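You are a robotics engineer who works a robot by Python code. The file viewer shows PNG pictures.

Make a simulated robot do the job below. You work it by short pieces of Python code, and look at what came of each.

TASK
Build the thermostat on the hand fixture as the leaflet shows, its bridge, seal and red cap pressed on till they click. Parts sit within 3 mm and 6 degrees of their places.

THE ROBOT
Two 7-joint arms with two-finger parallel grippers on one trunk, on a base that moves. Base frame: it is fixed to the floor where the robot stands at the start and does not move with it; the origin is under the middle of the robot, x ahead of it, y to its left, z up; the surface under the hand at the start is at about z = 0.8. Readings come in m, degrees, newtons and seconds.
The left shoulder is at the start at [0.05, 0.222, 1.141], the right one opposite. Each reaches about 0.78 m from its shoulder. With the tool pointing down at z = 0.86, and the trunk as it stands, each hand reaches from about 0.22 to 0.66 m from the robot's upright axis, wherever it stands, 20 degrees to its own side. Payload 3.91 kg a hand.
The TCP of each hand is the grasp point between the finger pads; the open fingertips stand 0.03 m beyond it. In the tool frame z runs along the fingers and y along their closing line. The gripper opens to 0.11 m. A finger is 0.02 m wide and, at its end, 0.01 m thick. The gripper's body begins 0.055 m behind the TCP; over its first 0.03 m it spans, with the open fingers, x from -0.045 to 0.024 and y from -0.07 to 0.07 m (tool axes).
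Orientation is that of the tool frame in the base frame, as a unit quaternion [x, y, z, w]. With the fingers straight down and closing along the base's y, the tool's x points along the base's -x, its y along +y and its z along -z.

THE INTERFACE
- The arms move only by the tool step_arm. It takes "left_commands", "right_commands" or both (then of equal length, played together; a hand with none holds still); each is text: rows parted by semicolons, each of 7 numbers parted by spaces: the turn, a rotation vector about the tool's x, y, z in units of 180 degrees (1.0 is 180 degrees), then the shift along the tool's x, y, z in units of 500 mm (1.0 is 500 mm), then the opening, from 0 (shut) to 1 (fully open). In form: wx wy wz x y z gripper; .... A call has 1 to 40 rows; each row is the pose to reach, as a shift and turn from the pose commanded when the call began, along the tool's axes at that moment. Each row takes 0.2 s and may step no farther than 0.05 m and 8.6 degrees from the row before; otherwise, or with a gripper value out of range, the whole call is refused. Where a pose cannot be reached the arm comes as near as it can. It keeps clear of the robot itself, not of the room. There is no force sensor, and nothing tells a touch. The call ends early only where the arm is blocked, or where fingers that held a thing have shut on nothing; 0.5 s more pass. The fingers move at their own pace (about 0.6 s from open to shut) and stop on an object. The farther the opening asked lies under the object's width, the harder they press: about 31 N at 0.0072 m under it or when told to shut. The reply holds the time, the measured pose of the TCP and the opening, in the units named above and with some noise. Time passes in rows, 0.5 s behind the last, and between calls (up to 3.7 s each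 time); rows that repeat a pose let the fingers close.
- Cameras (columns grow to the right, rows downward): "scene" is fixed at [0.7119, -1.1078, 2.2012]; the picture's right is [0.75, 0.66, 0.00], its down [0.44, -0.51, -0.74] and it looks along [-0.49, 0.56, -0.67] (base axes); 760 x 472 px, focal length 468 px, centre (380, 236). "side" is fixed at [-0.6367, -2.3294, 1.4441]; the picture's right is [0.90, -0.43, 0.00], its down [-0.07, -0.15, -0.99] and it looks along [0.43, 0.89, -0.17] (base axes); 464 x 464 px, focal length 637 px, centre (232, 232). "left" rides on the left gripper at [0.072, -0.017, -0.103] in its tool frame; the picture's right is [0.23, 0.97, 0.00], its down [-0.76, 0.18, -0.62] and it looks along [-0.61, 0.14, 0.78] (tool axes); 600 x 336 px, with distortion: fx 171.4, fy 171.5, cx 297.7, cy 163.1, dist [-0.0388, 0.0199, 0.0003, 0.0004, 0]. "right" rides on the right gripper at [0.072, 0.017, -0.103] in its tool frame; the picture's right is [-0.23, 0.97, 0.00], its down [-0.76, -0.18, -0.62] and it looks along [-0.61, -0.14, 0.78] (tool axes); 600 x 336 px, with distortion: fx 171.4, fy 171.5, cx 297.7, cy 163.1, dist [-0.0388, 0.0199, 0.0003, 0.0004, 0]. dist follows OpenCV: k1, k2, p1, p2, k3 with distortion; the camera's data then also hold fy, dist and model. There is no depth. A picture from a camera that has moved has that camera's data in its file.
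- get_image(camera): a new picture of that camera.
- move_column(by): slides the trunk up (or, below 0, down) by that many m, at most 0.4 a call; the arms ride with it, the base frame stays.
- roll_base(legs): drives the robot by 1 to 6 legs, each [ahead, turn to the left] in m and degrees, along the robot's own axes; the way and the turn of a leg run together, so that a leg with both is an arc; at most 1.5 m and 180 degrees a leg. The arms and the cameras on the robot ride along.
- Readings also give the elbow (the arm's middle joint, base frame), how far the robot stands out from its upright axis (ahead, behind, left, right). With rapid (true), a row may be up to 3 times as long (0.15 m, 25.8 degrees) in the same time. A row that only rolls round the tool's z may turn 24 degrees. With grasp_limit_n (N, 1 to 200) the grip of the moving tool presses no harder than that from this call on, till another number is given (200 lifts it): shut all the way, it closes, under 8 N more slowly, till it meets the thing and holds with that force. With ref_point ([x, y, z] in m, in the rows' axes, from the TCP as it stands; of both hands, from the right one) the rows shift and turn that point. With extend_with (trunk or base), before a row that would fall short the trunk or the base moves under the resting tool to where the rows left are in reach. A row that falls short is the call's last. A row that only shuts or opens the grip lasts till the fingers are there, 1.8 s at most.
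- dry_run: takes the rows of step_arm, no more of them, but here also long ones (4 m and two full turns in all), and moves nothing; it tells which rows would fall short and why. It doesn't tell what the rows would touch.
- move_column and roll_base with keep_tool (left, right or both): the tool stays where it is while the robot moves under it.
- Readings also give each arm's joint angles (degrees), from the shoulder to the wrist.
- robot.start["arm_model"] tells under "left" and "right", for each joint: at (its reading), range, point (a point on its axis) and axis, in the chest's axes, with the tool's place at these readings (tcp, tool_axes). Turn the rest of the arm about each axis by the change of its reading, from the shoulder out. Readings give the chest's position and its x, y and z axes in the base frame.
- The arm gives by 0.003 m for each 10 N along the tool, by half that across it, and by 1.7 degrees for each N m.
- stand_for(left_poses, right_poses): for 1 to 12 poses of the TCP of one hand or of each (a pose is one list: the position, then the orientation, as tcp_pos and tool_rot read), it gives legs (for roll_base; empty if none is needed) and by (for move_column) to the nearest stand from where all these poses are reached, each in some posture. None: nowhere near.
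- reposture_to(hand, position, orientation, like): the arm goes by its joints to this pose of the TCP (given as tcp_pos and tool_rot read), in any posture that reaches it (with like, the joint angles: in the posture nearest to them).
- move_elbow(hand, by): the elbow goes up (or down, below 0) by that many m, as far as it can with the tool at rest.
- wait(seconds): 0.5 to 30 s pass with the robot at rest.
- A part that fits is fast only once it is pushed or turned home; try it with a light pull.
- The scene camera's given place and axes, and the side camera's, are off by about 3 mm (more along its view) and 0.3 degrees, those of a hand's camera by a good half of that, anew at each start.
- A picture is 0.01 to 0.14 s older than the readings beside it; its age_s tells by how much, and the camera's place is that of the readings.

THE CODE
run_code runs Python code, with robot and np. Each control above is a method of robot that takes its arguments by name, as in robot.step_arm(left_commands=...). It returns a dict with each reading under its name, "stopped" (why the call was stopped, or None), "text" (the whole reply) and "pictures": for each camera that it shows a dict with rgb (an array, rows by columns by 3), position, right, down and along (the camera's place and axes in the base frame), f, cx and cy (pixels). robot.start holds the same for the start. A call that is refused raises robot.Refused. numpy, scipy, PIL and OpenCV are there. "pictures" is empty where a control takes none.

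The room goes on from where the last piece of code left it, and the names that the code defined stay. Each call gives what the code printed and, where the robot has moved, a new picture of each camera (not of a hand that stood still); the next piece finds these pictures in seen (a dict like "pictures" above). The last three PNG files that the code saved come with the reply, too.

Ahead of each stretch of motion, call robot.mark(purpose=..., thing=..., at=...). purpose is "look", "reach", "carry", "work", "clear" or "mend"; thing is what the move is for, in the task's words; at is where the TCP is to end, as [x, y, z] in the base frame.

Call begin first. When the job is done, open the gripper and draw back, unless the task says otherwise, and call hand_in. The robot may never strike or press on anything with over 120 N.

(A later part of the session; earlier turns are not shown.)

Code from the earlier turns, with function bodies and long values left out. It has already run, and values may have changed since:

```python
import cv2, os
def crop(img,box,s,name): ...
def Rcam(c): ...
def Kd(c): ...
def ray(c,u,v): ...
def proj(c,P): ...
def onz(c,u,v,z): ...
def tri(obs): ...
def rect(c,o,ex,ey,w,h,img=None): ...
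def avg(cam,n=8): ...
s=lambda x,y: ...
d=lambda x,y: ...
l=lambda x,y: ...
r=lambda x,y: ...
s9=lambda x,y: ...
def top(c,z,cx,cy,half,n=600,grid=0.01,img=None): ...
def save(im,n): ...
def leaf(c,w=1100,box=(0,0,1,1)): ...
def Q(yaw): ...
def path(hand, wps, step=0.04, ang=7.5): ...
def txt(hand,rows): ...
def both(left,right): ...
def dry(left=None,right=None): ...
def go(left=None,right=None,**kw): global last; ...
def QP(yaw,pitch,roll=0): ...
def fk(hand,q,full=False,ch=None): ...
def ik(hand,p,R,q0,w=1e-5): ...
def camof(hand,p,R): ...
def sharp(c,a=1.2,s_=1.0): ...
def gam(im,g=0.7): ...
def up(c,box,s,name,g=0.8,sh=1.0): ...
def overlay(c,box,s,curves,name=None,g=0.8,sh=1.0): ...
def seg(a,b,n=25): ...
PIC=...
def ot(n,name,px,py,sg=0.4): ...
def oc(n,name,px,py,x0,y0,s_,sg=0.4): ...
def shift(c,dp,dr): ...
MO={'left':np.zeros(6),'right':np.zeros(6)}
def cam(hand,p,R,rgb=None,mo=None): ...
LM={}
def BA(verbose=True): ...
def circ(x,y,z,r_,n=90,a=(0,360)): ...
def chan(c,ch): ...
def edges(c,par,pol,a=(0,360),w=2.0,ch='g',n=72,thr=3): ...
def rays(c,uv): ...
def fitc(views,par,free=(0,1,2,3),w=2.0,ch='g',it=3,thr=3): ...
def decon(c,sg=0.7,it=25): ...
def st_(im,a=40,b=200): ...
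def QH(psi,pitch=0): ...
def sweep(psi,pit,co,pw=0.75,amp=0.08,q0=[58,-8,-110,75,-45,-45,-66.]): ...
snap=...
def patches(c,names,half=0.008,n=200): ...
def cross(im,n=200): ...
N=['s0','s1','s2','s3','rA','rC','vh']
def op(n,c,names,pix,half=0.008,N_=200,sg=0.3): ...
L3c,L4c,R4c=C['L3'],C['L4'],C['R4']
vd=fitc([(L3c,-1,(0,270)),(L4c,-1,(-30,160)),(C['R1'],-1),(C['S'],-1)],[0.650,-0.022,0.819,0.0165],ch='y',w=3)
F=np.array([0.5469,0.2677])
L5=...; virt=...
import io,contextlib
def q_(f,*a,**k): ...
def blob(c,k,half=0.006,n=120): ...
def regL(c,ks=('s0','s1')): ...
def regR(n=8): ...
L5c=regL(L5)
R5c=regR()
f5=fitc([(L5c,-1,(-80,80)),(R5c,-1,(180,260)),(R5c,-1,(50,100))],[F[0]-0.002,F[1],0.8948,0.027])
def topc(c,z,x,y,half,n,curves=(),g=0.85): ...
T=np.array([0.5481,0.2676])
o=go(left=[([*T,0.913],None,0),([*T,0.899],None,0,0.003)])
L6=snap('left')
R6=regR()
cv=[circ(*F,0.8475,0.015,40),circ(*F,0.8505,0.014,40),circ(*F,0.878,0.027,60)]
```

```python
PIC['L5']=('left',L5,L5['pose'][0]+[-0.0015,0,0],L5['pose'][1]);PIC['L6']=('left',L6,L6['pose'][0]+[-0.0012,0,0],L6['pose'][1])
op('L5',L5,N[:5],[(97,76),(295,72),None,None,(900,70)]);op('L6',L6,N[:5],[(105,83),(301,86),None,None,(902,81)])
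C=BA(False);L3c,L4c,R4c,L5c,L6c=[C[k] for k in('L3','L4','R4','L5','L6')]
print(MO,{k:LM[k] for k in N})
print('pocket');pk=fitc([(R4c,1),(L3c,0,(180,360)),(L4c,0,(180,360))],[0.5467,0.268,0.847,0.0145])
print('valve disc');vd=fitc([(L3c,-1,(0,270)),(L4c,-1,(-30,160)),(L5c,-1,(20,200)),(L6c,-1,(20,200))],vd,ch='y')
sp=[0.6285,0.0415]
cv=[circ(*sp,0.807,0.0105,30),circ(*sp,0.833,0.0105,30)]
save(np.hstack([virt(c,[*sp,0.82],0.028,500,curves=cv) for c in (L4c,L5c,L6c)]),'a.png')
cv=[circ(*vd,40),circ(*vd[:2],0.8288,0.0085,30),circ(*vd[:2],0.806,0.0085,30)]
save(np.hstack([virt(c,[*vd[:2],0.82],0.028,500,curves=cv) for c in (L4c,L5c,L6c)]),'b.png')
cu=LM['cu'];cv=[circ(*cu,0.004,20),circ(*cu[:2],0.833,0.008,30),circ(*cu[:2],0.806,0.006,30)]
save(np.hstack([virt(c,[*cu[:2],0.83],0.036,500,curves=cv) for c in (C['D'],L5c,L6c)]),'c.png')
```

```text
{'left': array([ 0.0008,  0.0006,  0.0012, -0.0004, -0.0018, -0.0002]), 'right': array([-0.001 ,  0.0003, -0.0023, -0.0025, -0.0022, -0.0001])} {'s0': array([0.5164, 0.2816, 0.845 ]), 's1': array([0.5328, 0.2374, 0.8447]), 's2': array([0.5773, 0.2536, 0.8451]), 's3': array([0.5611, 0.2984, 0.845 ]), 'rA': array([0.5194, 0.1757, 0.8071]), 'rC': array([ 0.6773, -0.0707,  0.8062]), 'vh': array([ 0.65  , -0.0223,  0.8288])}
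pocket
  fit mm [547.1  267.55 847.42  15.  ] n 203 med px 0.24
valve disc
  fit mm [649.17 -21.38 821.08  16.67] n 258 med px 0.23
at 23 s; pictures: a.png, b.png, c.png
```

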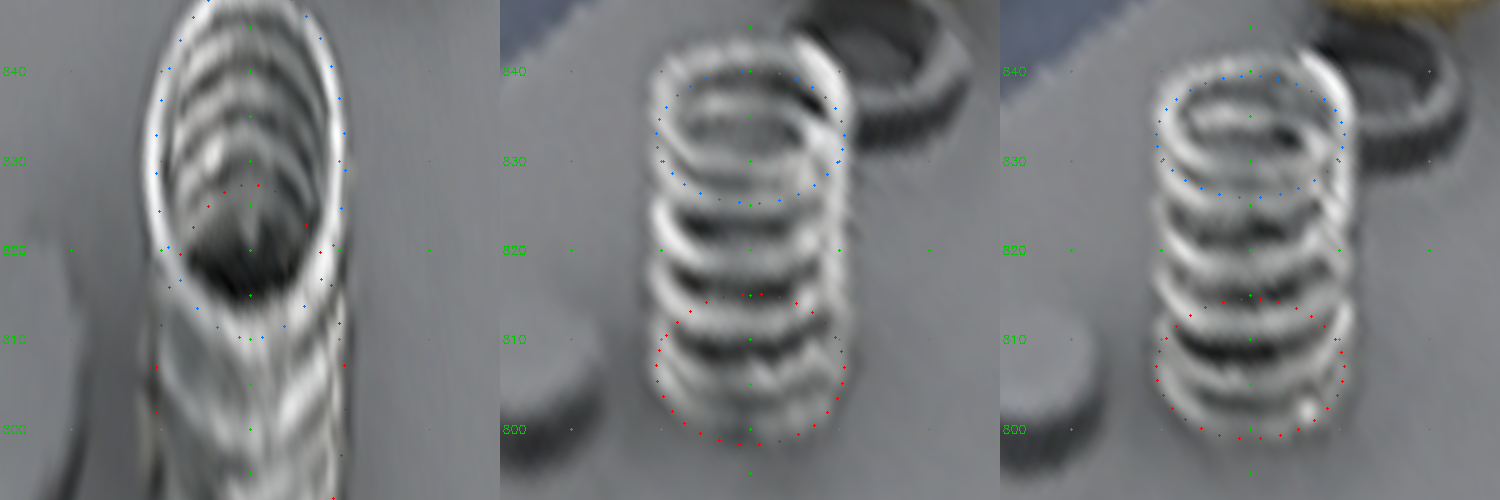

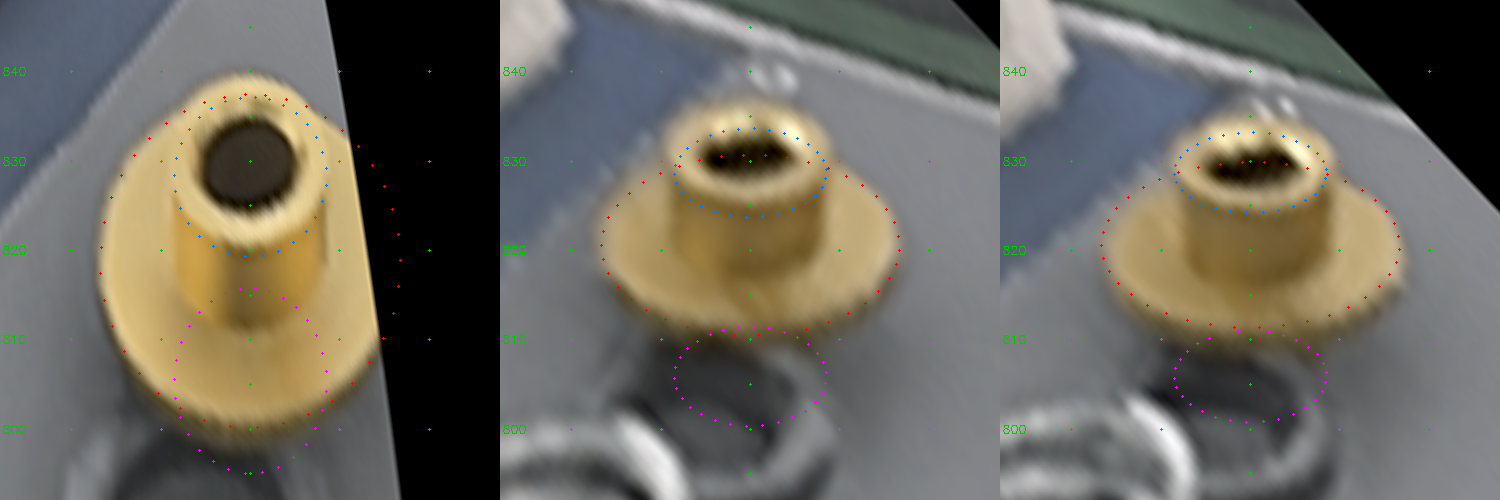

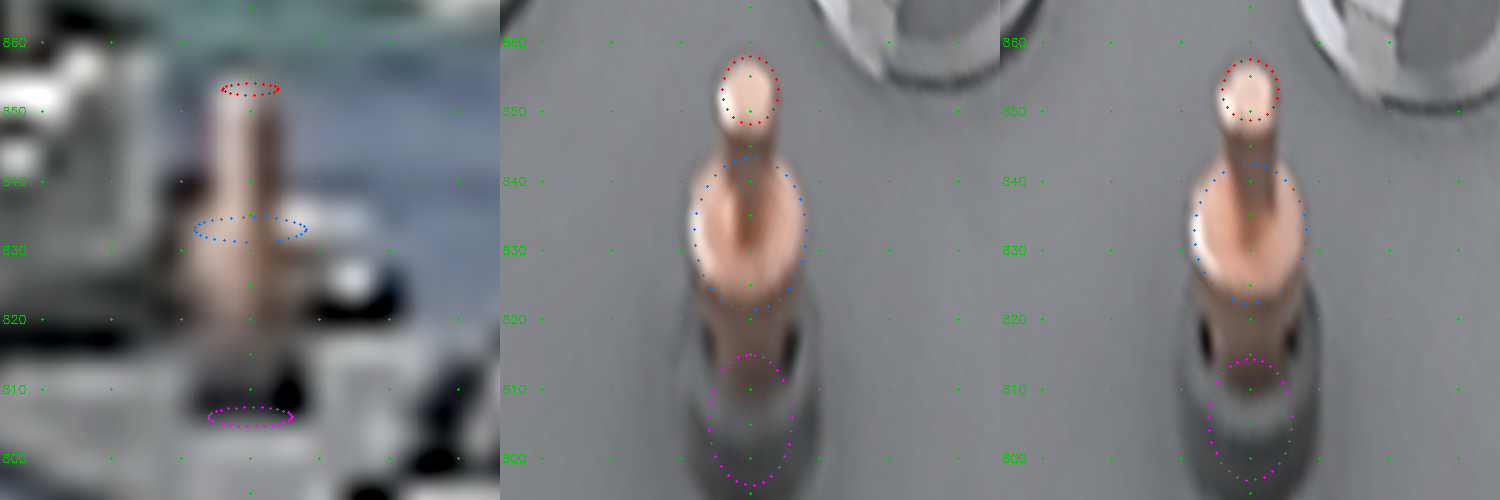

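```python
robot.mark(purpose="clear",thing="thermostat frame",at=[*T,0.925])
o=go(left=[(None,None,0.62),([*T,0.925],None,0.62,0.013)])
robot.mark(purpose="reach",thing="spring",at=[0.6287,0.0418,0.863])
o=go(left=[([0.62,0.065,0.90],None,0.42,0.04),([0.6287,0.0418,0.882],None,0.42,0.02),([0.6287,0.0418,0.864],None,0.42,0.01)])
L7=snap('left');R7=regR()
F=np.array([0.547,0.2677])
cv=[circ(*F,0.8513,0.012,40),circ(*F,0.8785,0.0243,60),circ(*F,0.8785,0.027,60),circ(*F,0.8745,0.018,60)]
save(np.hstack([virt(R6,[*F,0.865],0.036,750,curves=cv),virt(R7,[*F,0.865],0.036,750,curves=cv)]),'a.png')
N2=['s1','s2','rA','rB','rC','bh','vh']
save(cross(patches(L7,N2)),'b.png')
sp=[0.6287,0.0418];cv=[circ(*sp,0.8075,0.0103,30),circ(*sp,0.8348,0.0103,30)]
save(np.hstack([topc(L7,0.8348,*sp,0.03,700,cv),topc(L7,0.831,*vd[:2],0.03,700,[circ(*vd,40)])]),'c.png')
```

```text
left cmd [0.5481 0.2676 0.925 ] err mm [ 0.8  0.4 -0.7] rot err [ 0.  0. -0.] gap 0.0684 J [81.2, 55.2, -83.2, 99.8, 85.0, -90.4, 44.3] elbow [0.3283, 0.4546, 1.1147]
chest [0.093, -0.0003, 1.1407] t 24.2
left cmd [0.6287 0.0418 0.864 ] err mm [-0.3  0.  -1.3] rot err [ 0.11 -0.11 -0.  ] gap 0.0463 J [78.5, 10.0, -87.6, 61.4, 79.7, -85.0, 51.7] elbow [0.4333, 0.2532, 1.0842]
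chest [0.0931, -0.0003, 1.1408] t 26.6
left cam reading - cmd mm [-0.9  1.3  0.5]
right view offsets mm [[-0.4, 0.0, 0.99], [-0.8, 0.2, 0.9]]
at 27 s; pictures: scene, left, side, a.png, b.png, c.png
```

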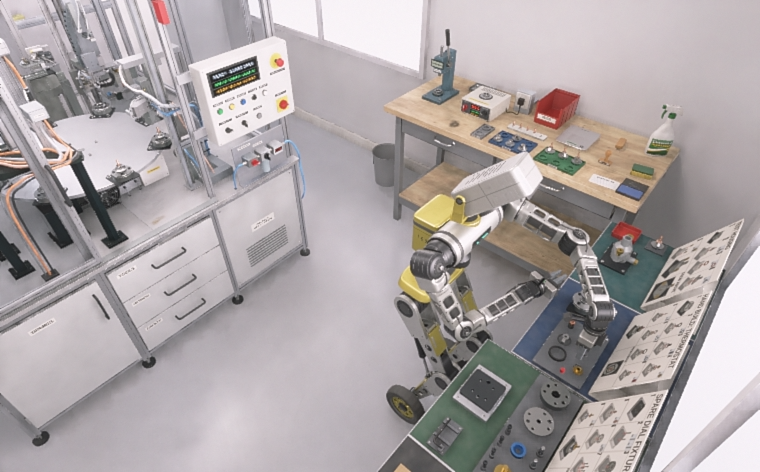

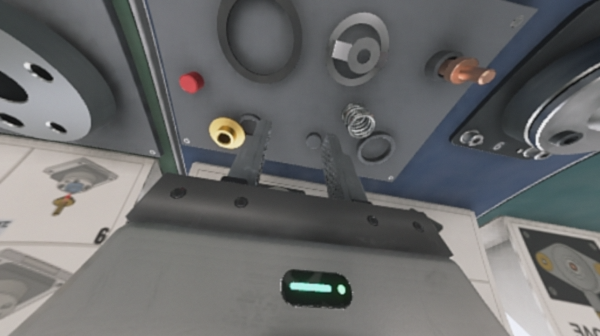

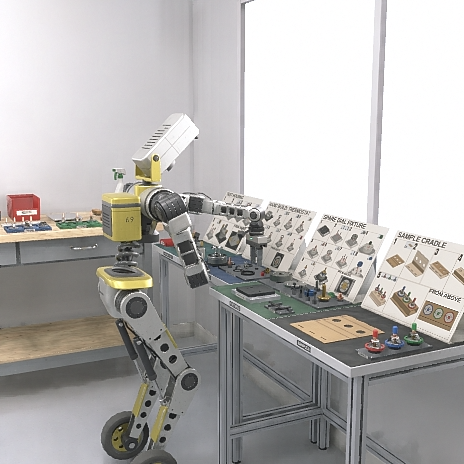

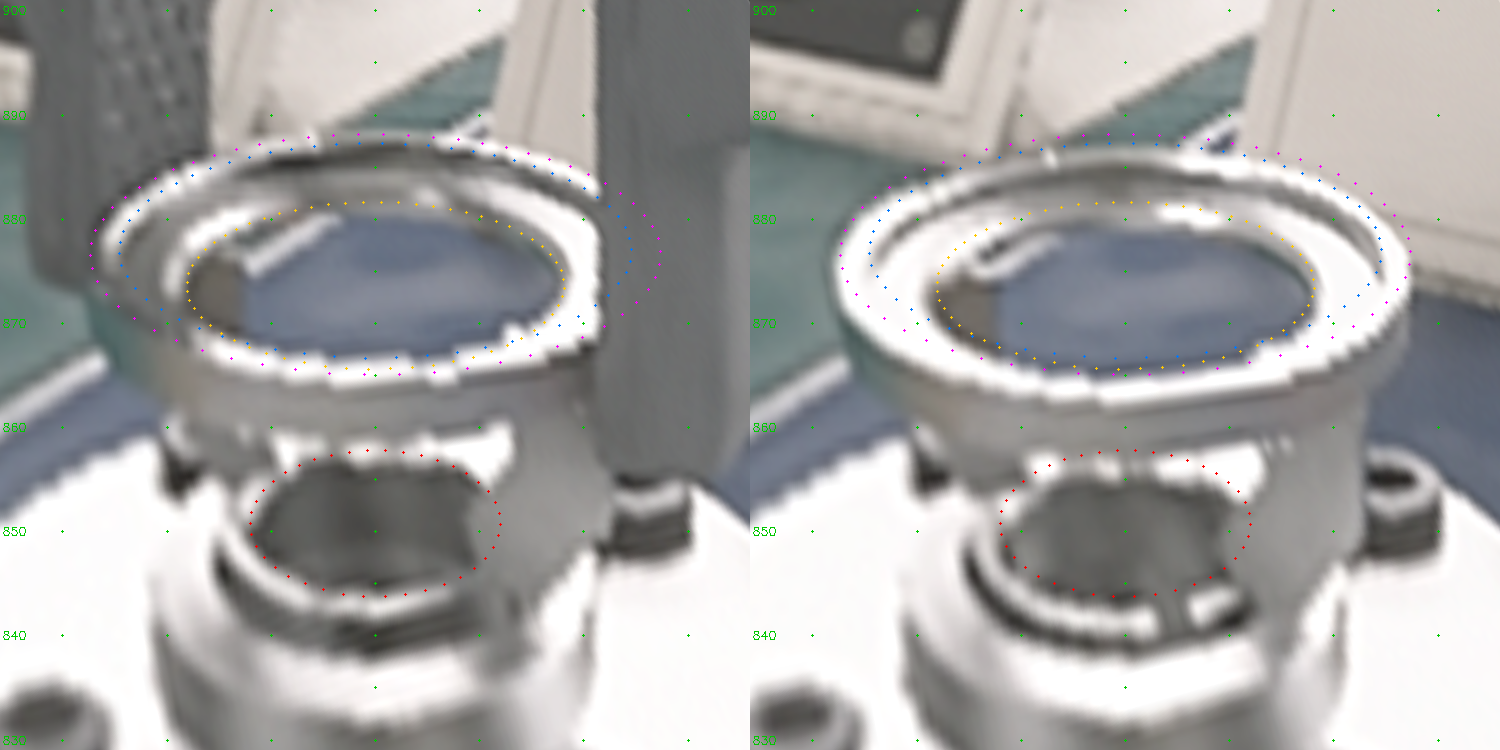

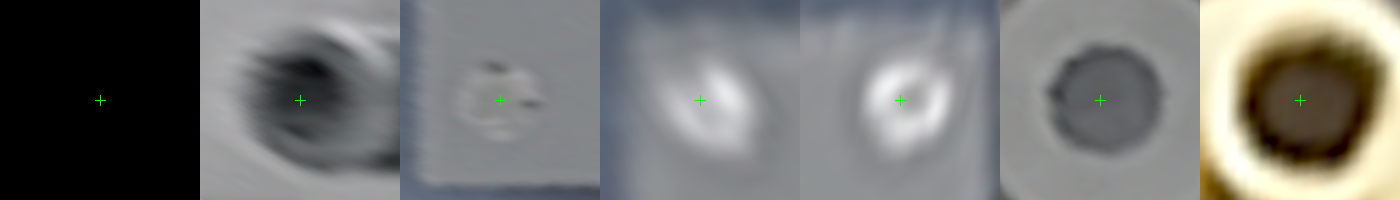

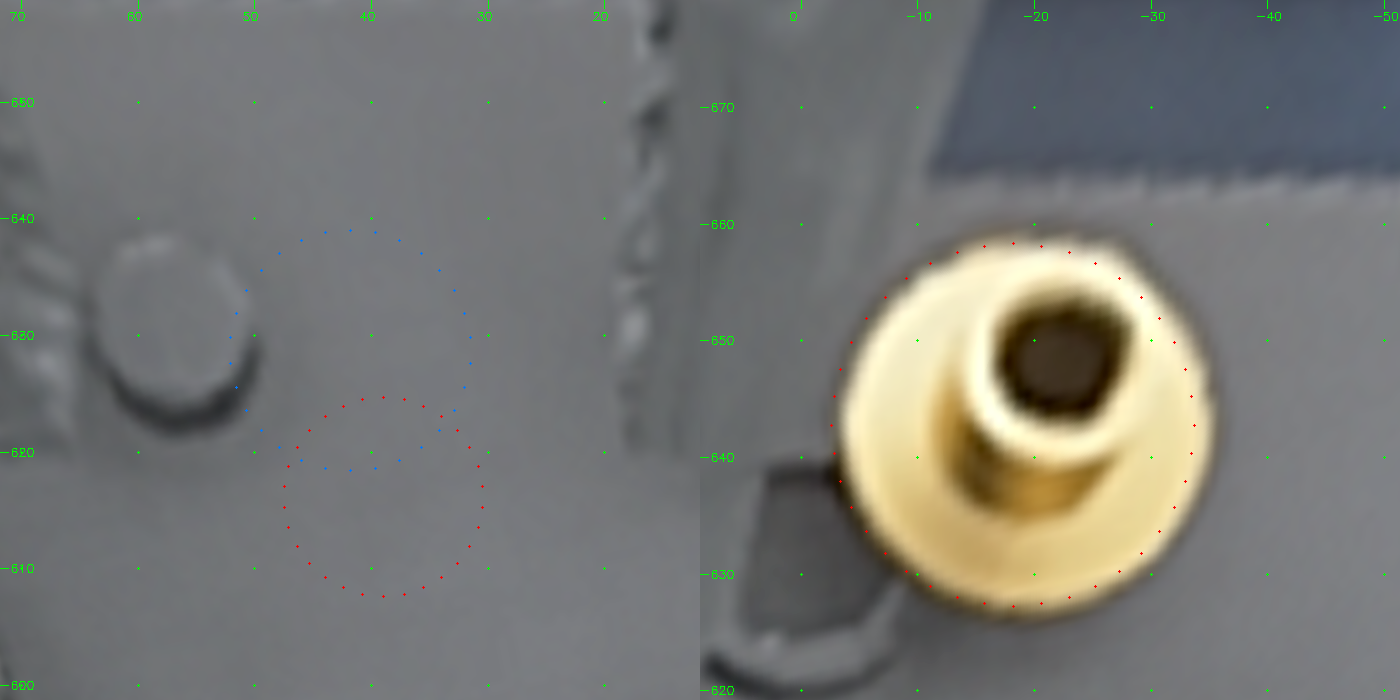

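```python
L7b=snap('left');S7=avg('scene');D7=avg('side')
print(np.abs(L7b['rgb'].astype(int)-L7['rgb']).max())
Sc=dict(C['S']);Sc['rgb']=S7['rgb'];Dc=dict(C['D']);Dc['rgb']=D7['rgb']
save(np.hstack([topc(L7b,0.8075,0.615,0.10,0.05,700),topc(Sc,0.8075,0.615,0.10,0.05,700)]),'a.png')
up(L7b,(320,80,410,170),11,'b.png')
up(Dc,(200,235,280,290),15,'c.png')
```

```text
left cam reading - cmd mm [-0.9  1.3  0.5]
3
at 27 s; pictures: a.png, b.png, c.png
```

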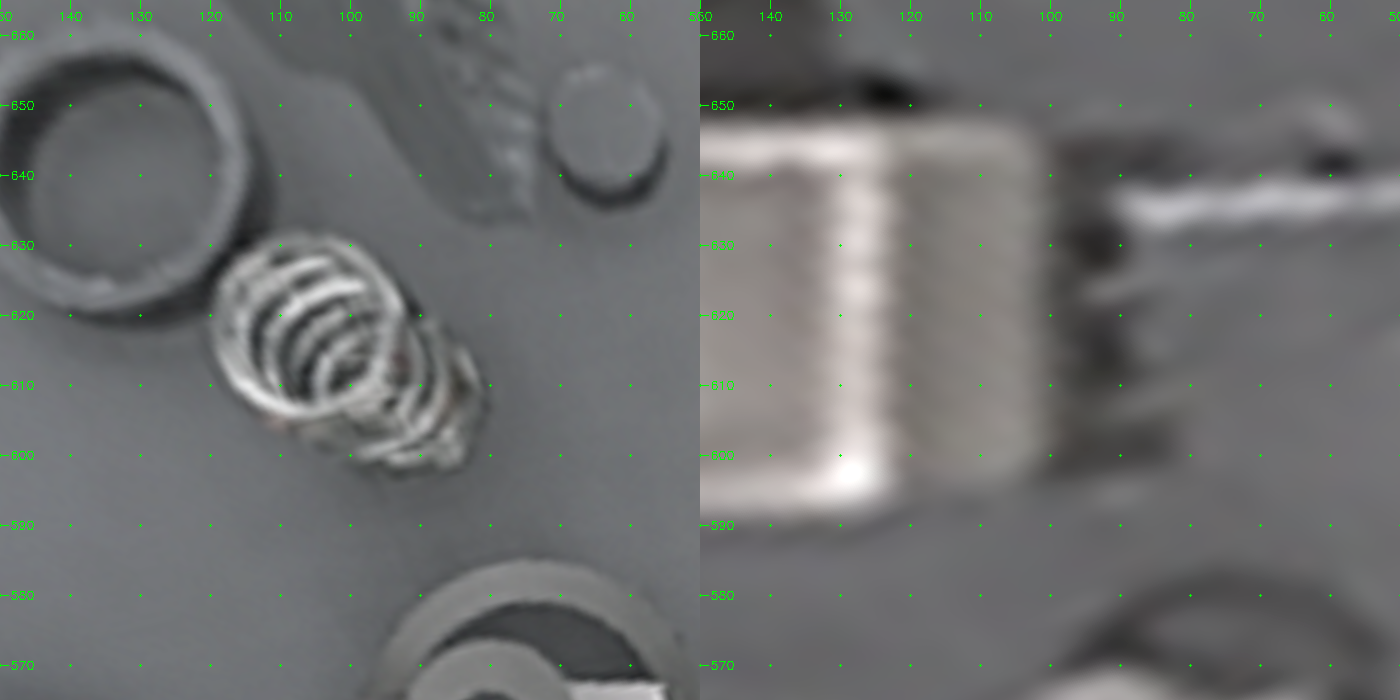

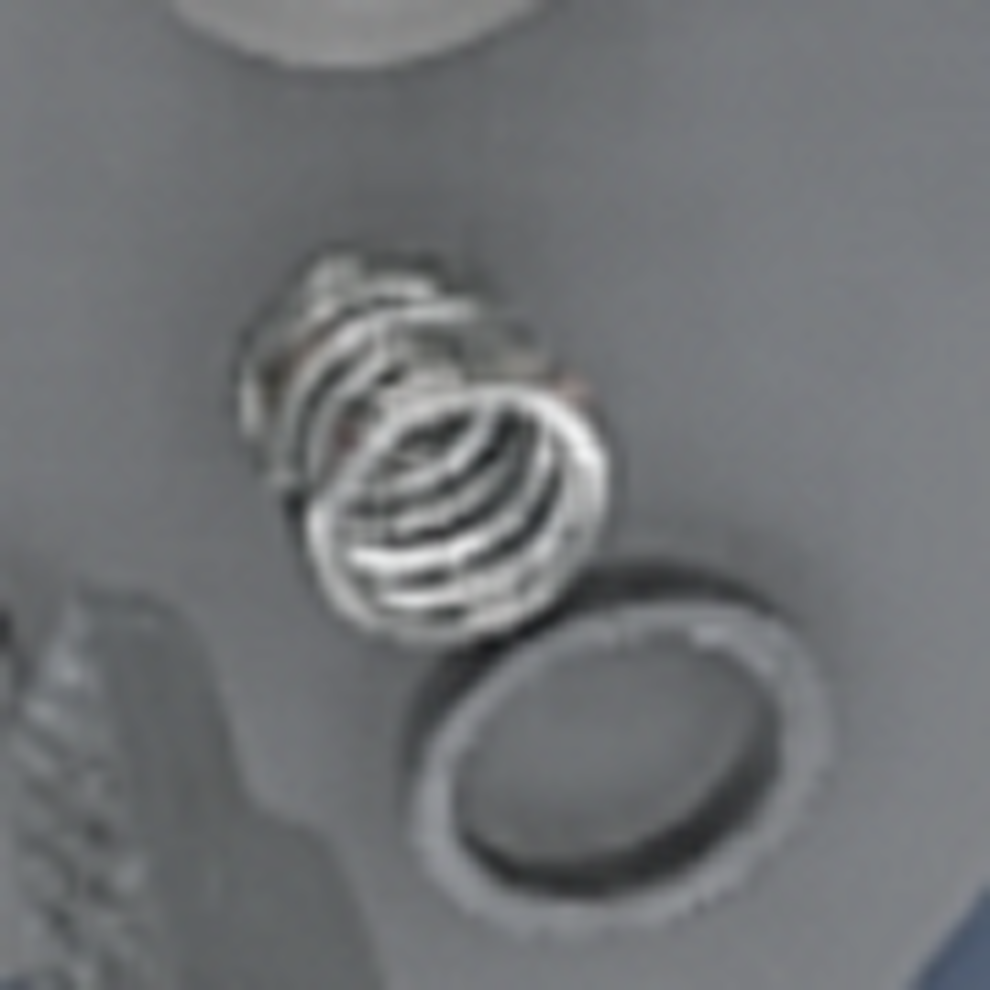

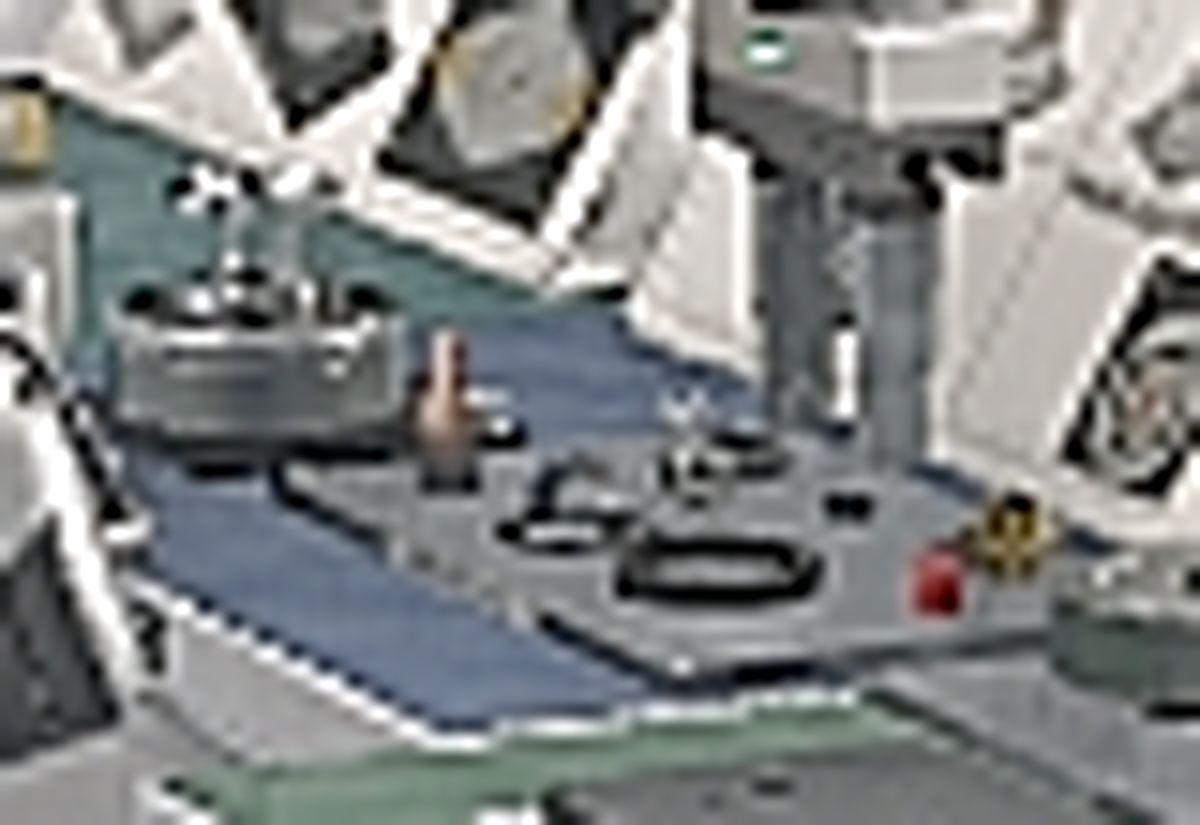

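```python
sp=fitc([(L7b,-1,(-40,150))],[0.6078,0.0924,0.8348,0.0114],free=(0,1,3))
robot.mark(purpose="reach",thing="spring",at=[*sp[:2],0.863])
o=go(left=[([0.627,0.043,0.878],None,None,0.015),([sp[0]+0.001,sp[1]-0.003,0.880],None,None,0.025),([*sp[:2],0.864],None,None,0.008)])
L8=snap('left')
sp=fitc([(L8,-1,(-110,110))],[*sp[:2],0.8348,0.0114],free=(0,1,3))
fitc([(L8,-1,(-110,110)),(L7b,-1,(-40,150))],sp)
save(cross(patches(L8,N2)),'b.png')
cv=[circ(*sp[:2],0.8075,0.0103,30),circ(*sp[:2],0.8348,0.0103,30)]
save(np.hstack([topc(L8,0.8348,*sp[:2],0.03,700,cv),virt(L8,[*F,0.865],0.036,700,curves=[circ(*F,0.877,0.027,60)])]),'c.png')
```

```text
fit mm [607.87  92.62 834.8   10.85] n 72 med px 0.1
left cmd [0.6079 0.0926 0.864 ] err mm [-0.3  0.4 -0.9] rot err [ 0.11 -0.11  0.11] gap 0.0463 J [78.3, 21.4, -88.3, 74.9, 80.0, -84.7, 53.9] elbow [0.4235, 0.312, 1.0837]
chest [0.0937, 0.0004, 1.1405] t 28.3
left cam reading - cmd mm [-0.9  1.   0.6]
  fit mm [608.25  91.66 834.8   10.87] n 72 med px 0.13
  fit mm [606.9   91.38 837.23  10.66] n 144 med px 0.11
at 28 s; pictures: scene, left, side, b.png, c.png
```

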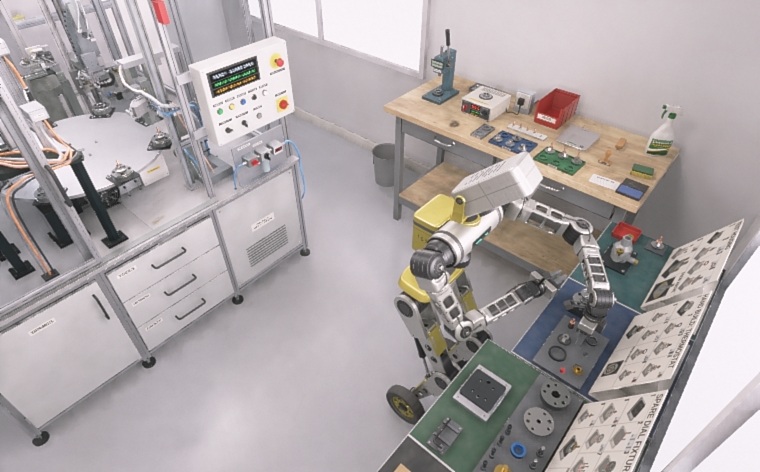

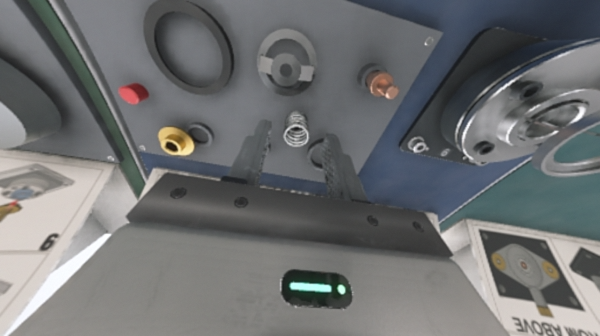

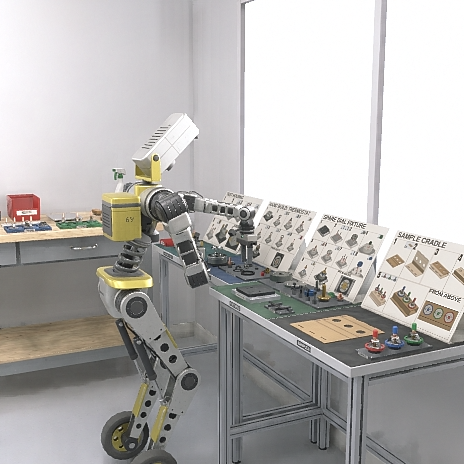

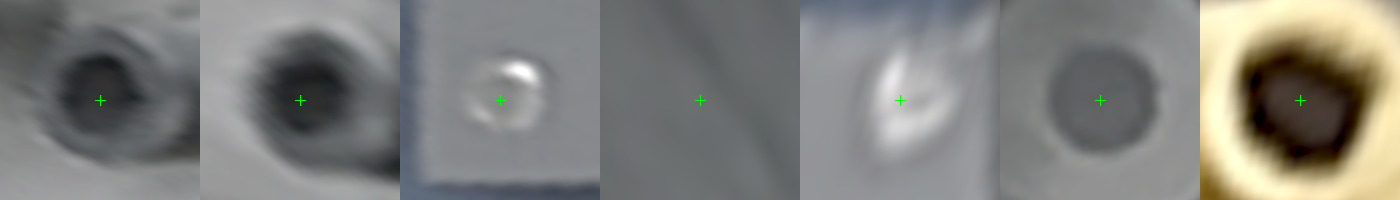

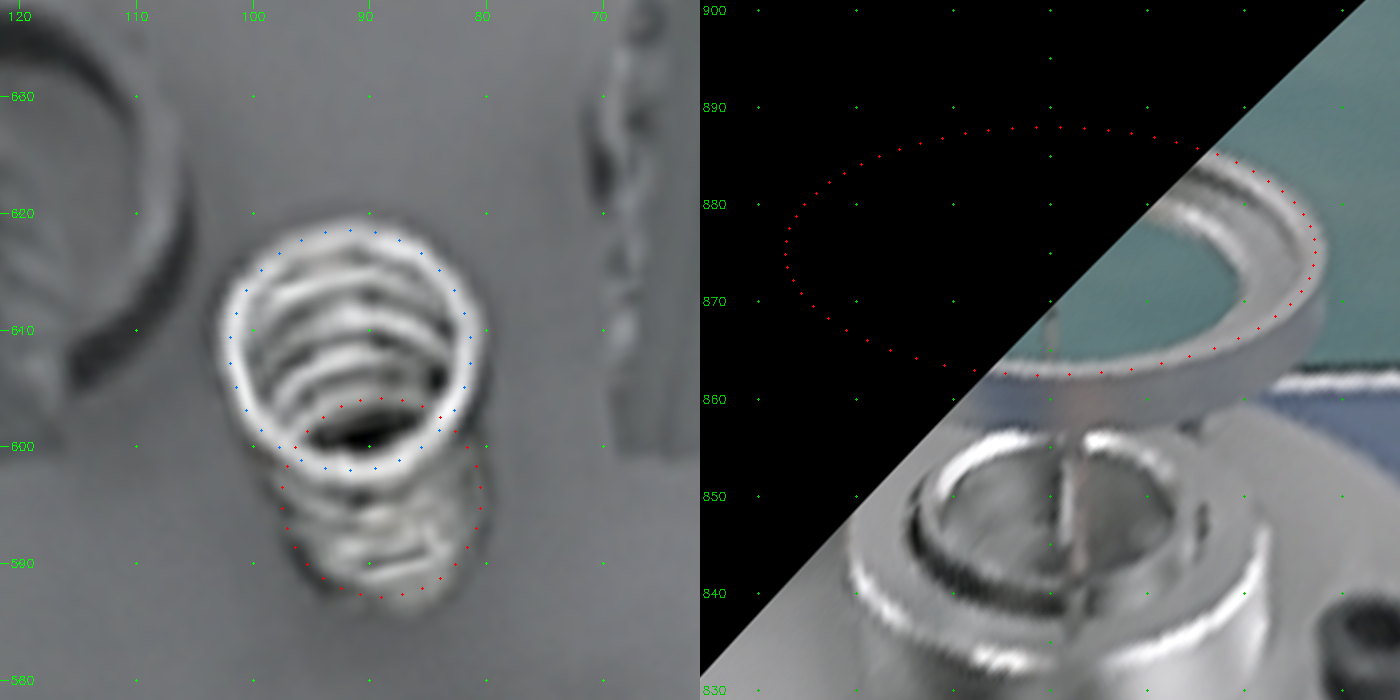

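```python
robot.mark(purpose="reach",thing="spring",at=[0.6077,0.0917,0.8632])
o=go(left=[([0.6077,0.0917,0.8632],None,0.27),(None,None,0.0),(None,None,0.0)],grasp_limit_n=10)
if 0.018<o['left_finger_gap']<0.025:
    robot.mark(purpose="carry",thing="spring",at=[*T,0.908])
    o=go(left=[([0.6077,0.0917,0.875],None,0,0.006),([0.60,0.115,0.935],None,0,0.022),([0.553,0.255,0.952],None,0,0.03),([*T,0.943],None,0,0.009),([*T,0.914],None,0,0.008)])
    L9=snap('left');R9=regR()
    zt=0.914-0.8632+0.8355
    cv=[circ(*F,0.850,0.012,40),circ(*F,zt,0.011,40),circ(*F,zt-0.028,0.011,40)]
    save(np.hstack([virt(R9,[*F,0.87],0.033,750,curves=cv),topc(L9,zt,*F,0.036,750,cv)]),'a.png')
    save(cross(np.vstack([patches(c,N[:5]) for c in (L9,R9)])),'b.png')
```

```text
left cmd [0.6077 0.0917 0.8632] err mm [-1.  -0.3 -1.1] rot err [ 0.   -0.11 -0.  ] gap 0.0224 J [78.2, 21.4, -88.4, 75.1, 79.9, -84.6, 54.1] elbow [0.4235, 0.312, 1.0837]
chest [0.0937, 0.0004, 1.1405] t 30.6
left cmd [0.5481 0.2676 0.914 ] err mm [ 1.3  0.4 -0.3] rot err [ 0.   -0.11 -0.  ] gap 0.0224 J [79.7, 55.1, -83.3, 99.8, 83.7, -89.2, 44.5] elbow [0.3256, 0.4551, 1.1091]
chest [0.0936, 0.0004, 1.14] t 34.3
left cam reading - cmd mm [-1.7  0.7  0.8]
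right view offsets mm [[-0.4, -0.2, 0.99], [-0.8, 0.1, 0.92]]
at 34 s; pictures: scene, left, side, a.png, b.png
```

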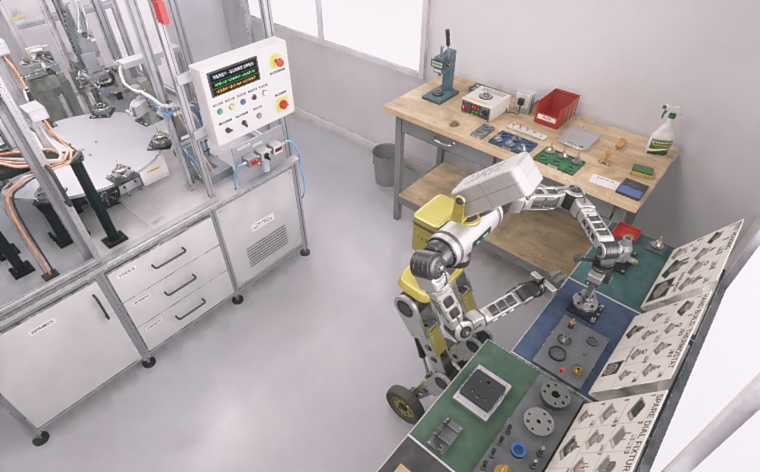

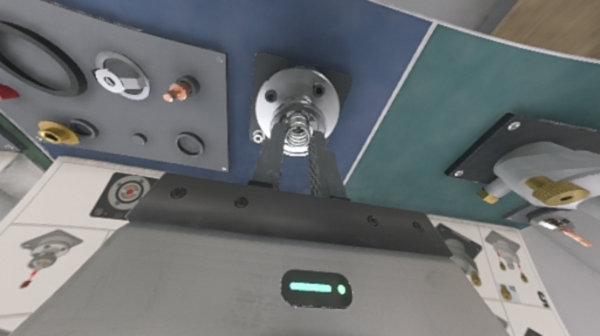

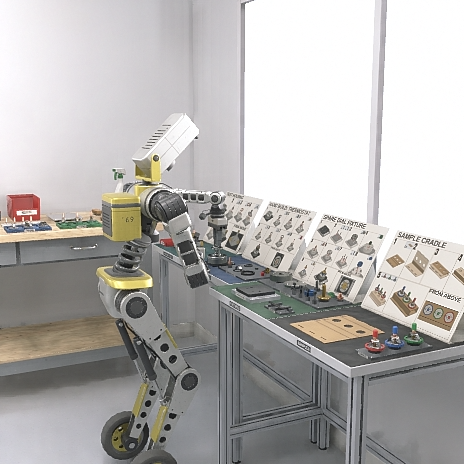

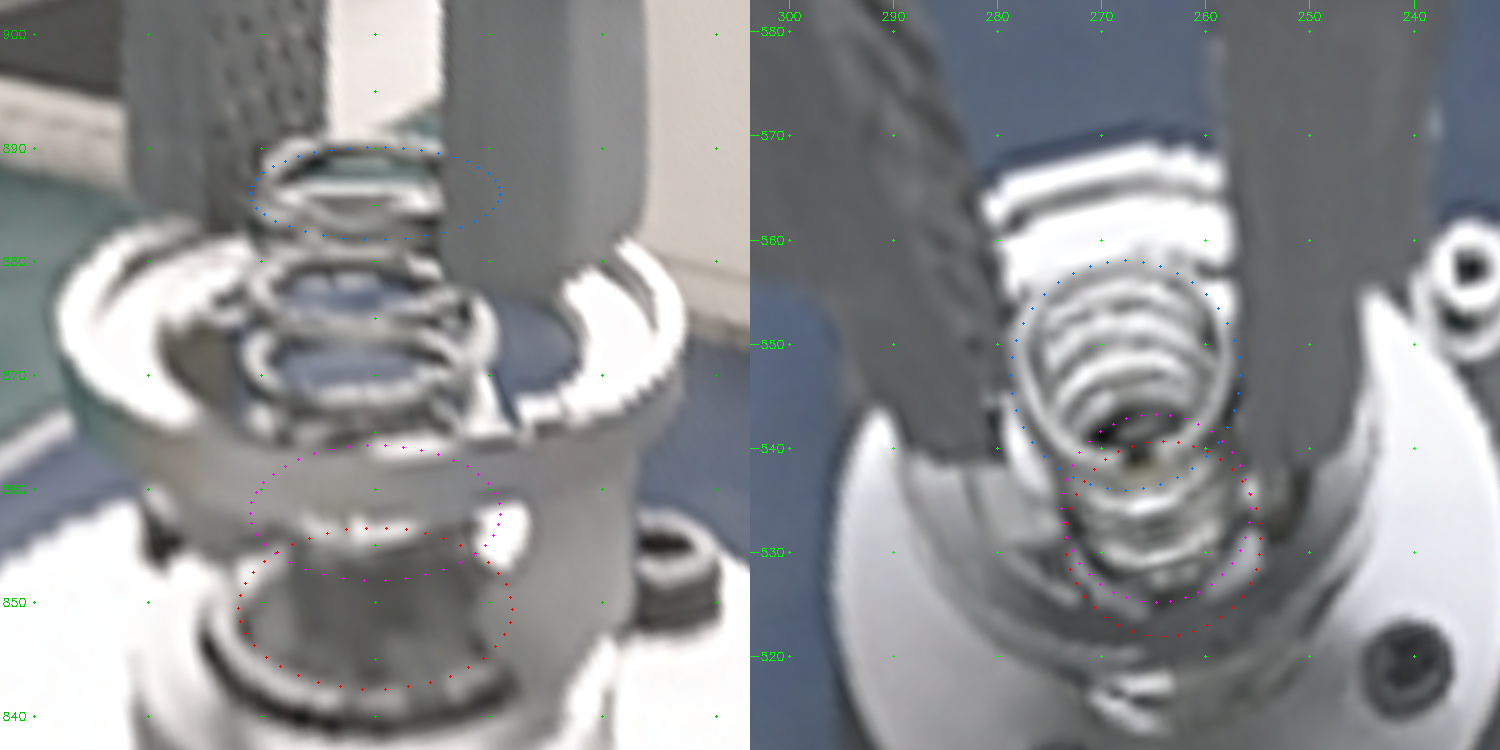

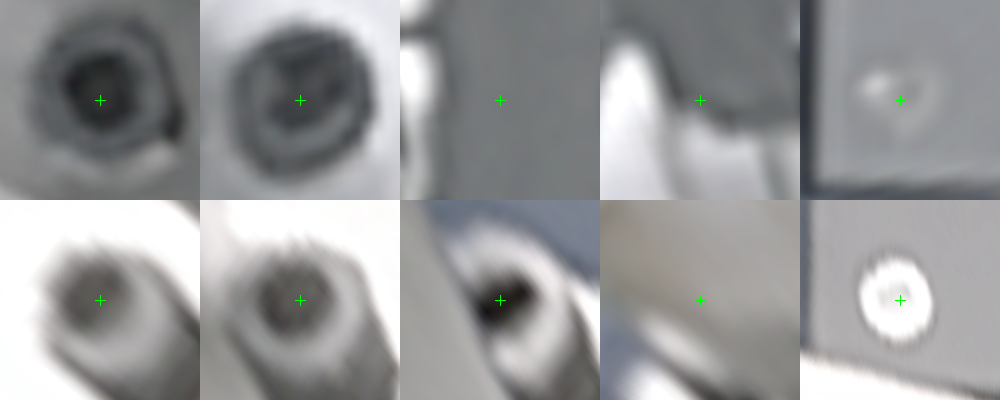

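```python
robot.mark(purpose="carry",thing="spring",at=[*T,0.908])
o=go(left=[([*T,0.908],None,0,0.003),(None,None,0),(None,None,0.26)])
L10=snap('left');R10=regR()
cv=[circ(*F,0.850,0.012,40),circ(*F,0.868,0.011,40)]
save(np.hstack([virt(R10,[*F,0.865],0.033,750,curves=cv),topc(L10,0.868,*F,0.036,750,cv)]),'a.png')
```

```text
left cmd [0.5481 0.2676 0.908 ] err mm [0.2 0.5 0.3] rot err [ 0.   -0.11 -0.  ] gap 0.0291 J [79.9, 55.1, -84.8, 99.7, 83.6, -87.8, 44.5] elbow [0.3294, 0.4556, 1.1112]
chest [0.0937, 0.0004, 1.1409] t 35.3
left cam reading - cmd mm [-0.9  1.8 -0.3]
right view offsets mm [[-0.4, 0.0, 0.99], [-0.7, 0.2, 0.91]]
at 35 s; pictures: scene, left, side, a.png
```

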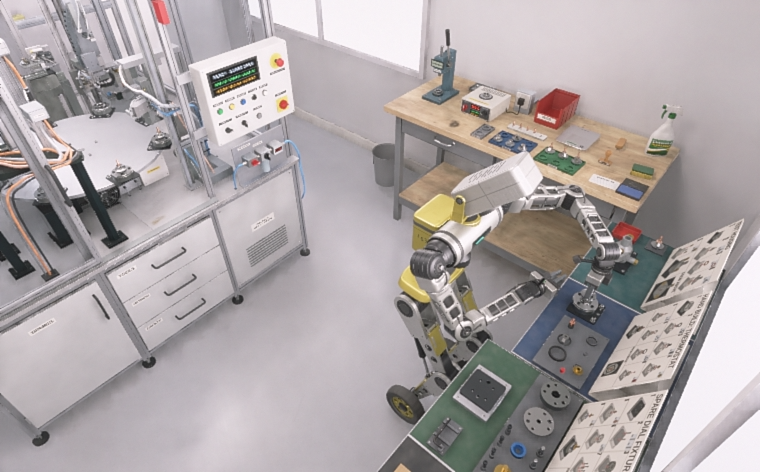

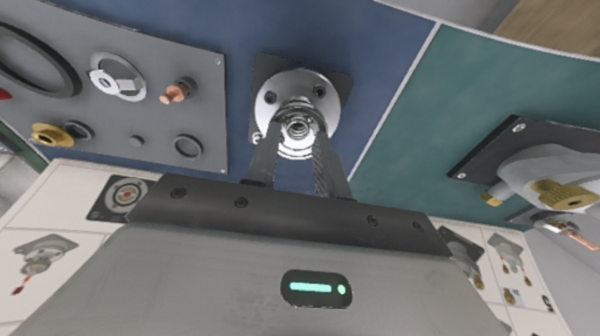

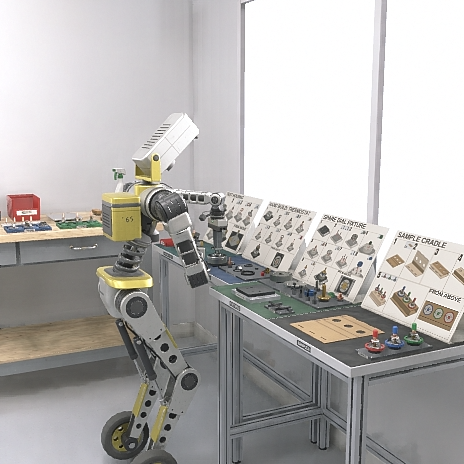

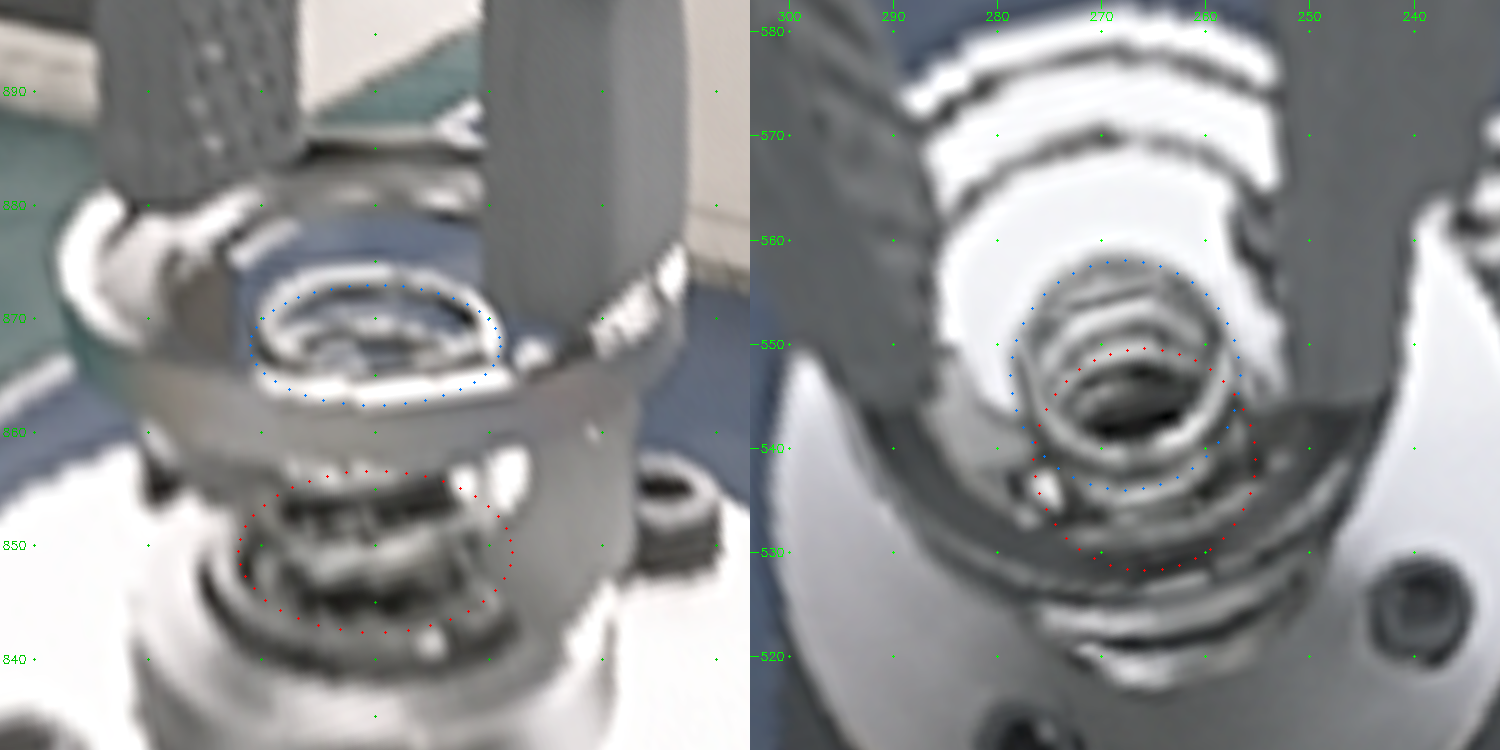

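```python
vp=[0.6495,-0.0225]
w=[([T[0]+0.002,T[1]-0.004,0.925],None,0.3,0.012),([0.642,0.0,0.895],None,0.38,0.04),([*vp,0.876],None,0.38,0.018),([*vp,0.856],None,0.38,0.01)]
t=robot.dry_run(left_commands=txt('left',path('left',w)))['text'];print(t)
if t.startswith('every'):
    robot.mark(purpose="reach",thing="brass valve",at=[*vp,0.855])
    o=go(left=w)
    L11=snap('left');R11=regR()
    v=fitc([(L11,-1,(40,320))],[*vp,0.821,0.0167],free=(0,1,3),ch='y')
    save(np.hstack([virt(R11,[*F,0.865],0.033,750,curves=cv),topc(L11,0.832,*vp,0.03,750,[circ(*v,50),circ(*v[:2],0.832,0.009,30)])]),'a.png')
    save(cross(patches(L11,N2)),'b.png')
```

```text
every row is in reach
left cmd [ 0.6495 -0.0225  0.856 ] err mm [-0.1  0.4  0.1] rot err [-0.11 -0.    0.11] gap 0.0403 J [78.4, -7.5, -87.0, 36.3, 79.6, -83.3, 44.2] elbow [0.4333, 0.1632, 1.082]
chest [0.0945, 0.0002, 1.1403] t 38.5
left cam reading - cmd mm [-0.2  2.1  1.2]
right view offsets mm [[-0.4, -0.1, 0.99], [-0.8, 0.2, 0.91]]
  fit mm [648.96 -23.41 821.    16.74] n 72 med px 0.1
at 39 s; pictures: scene, left, side, a.png, b.png
```

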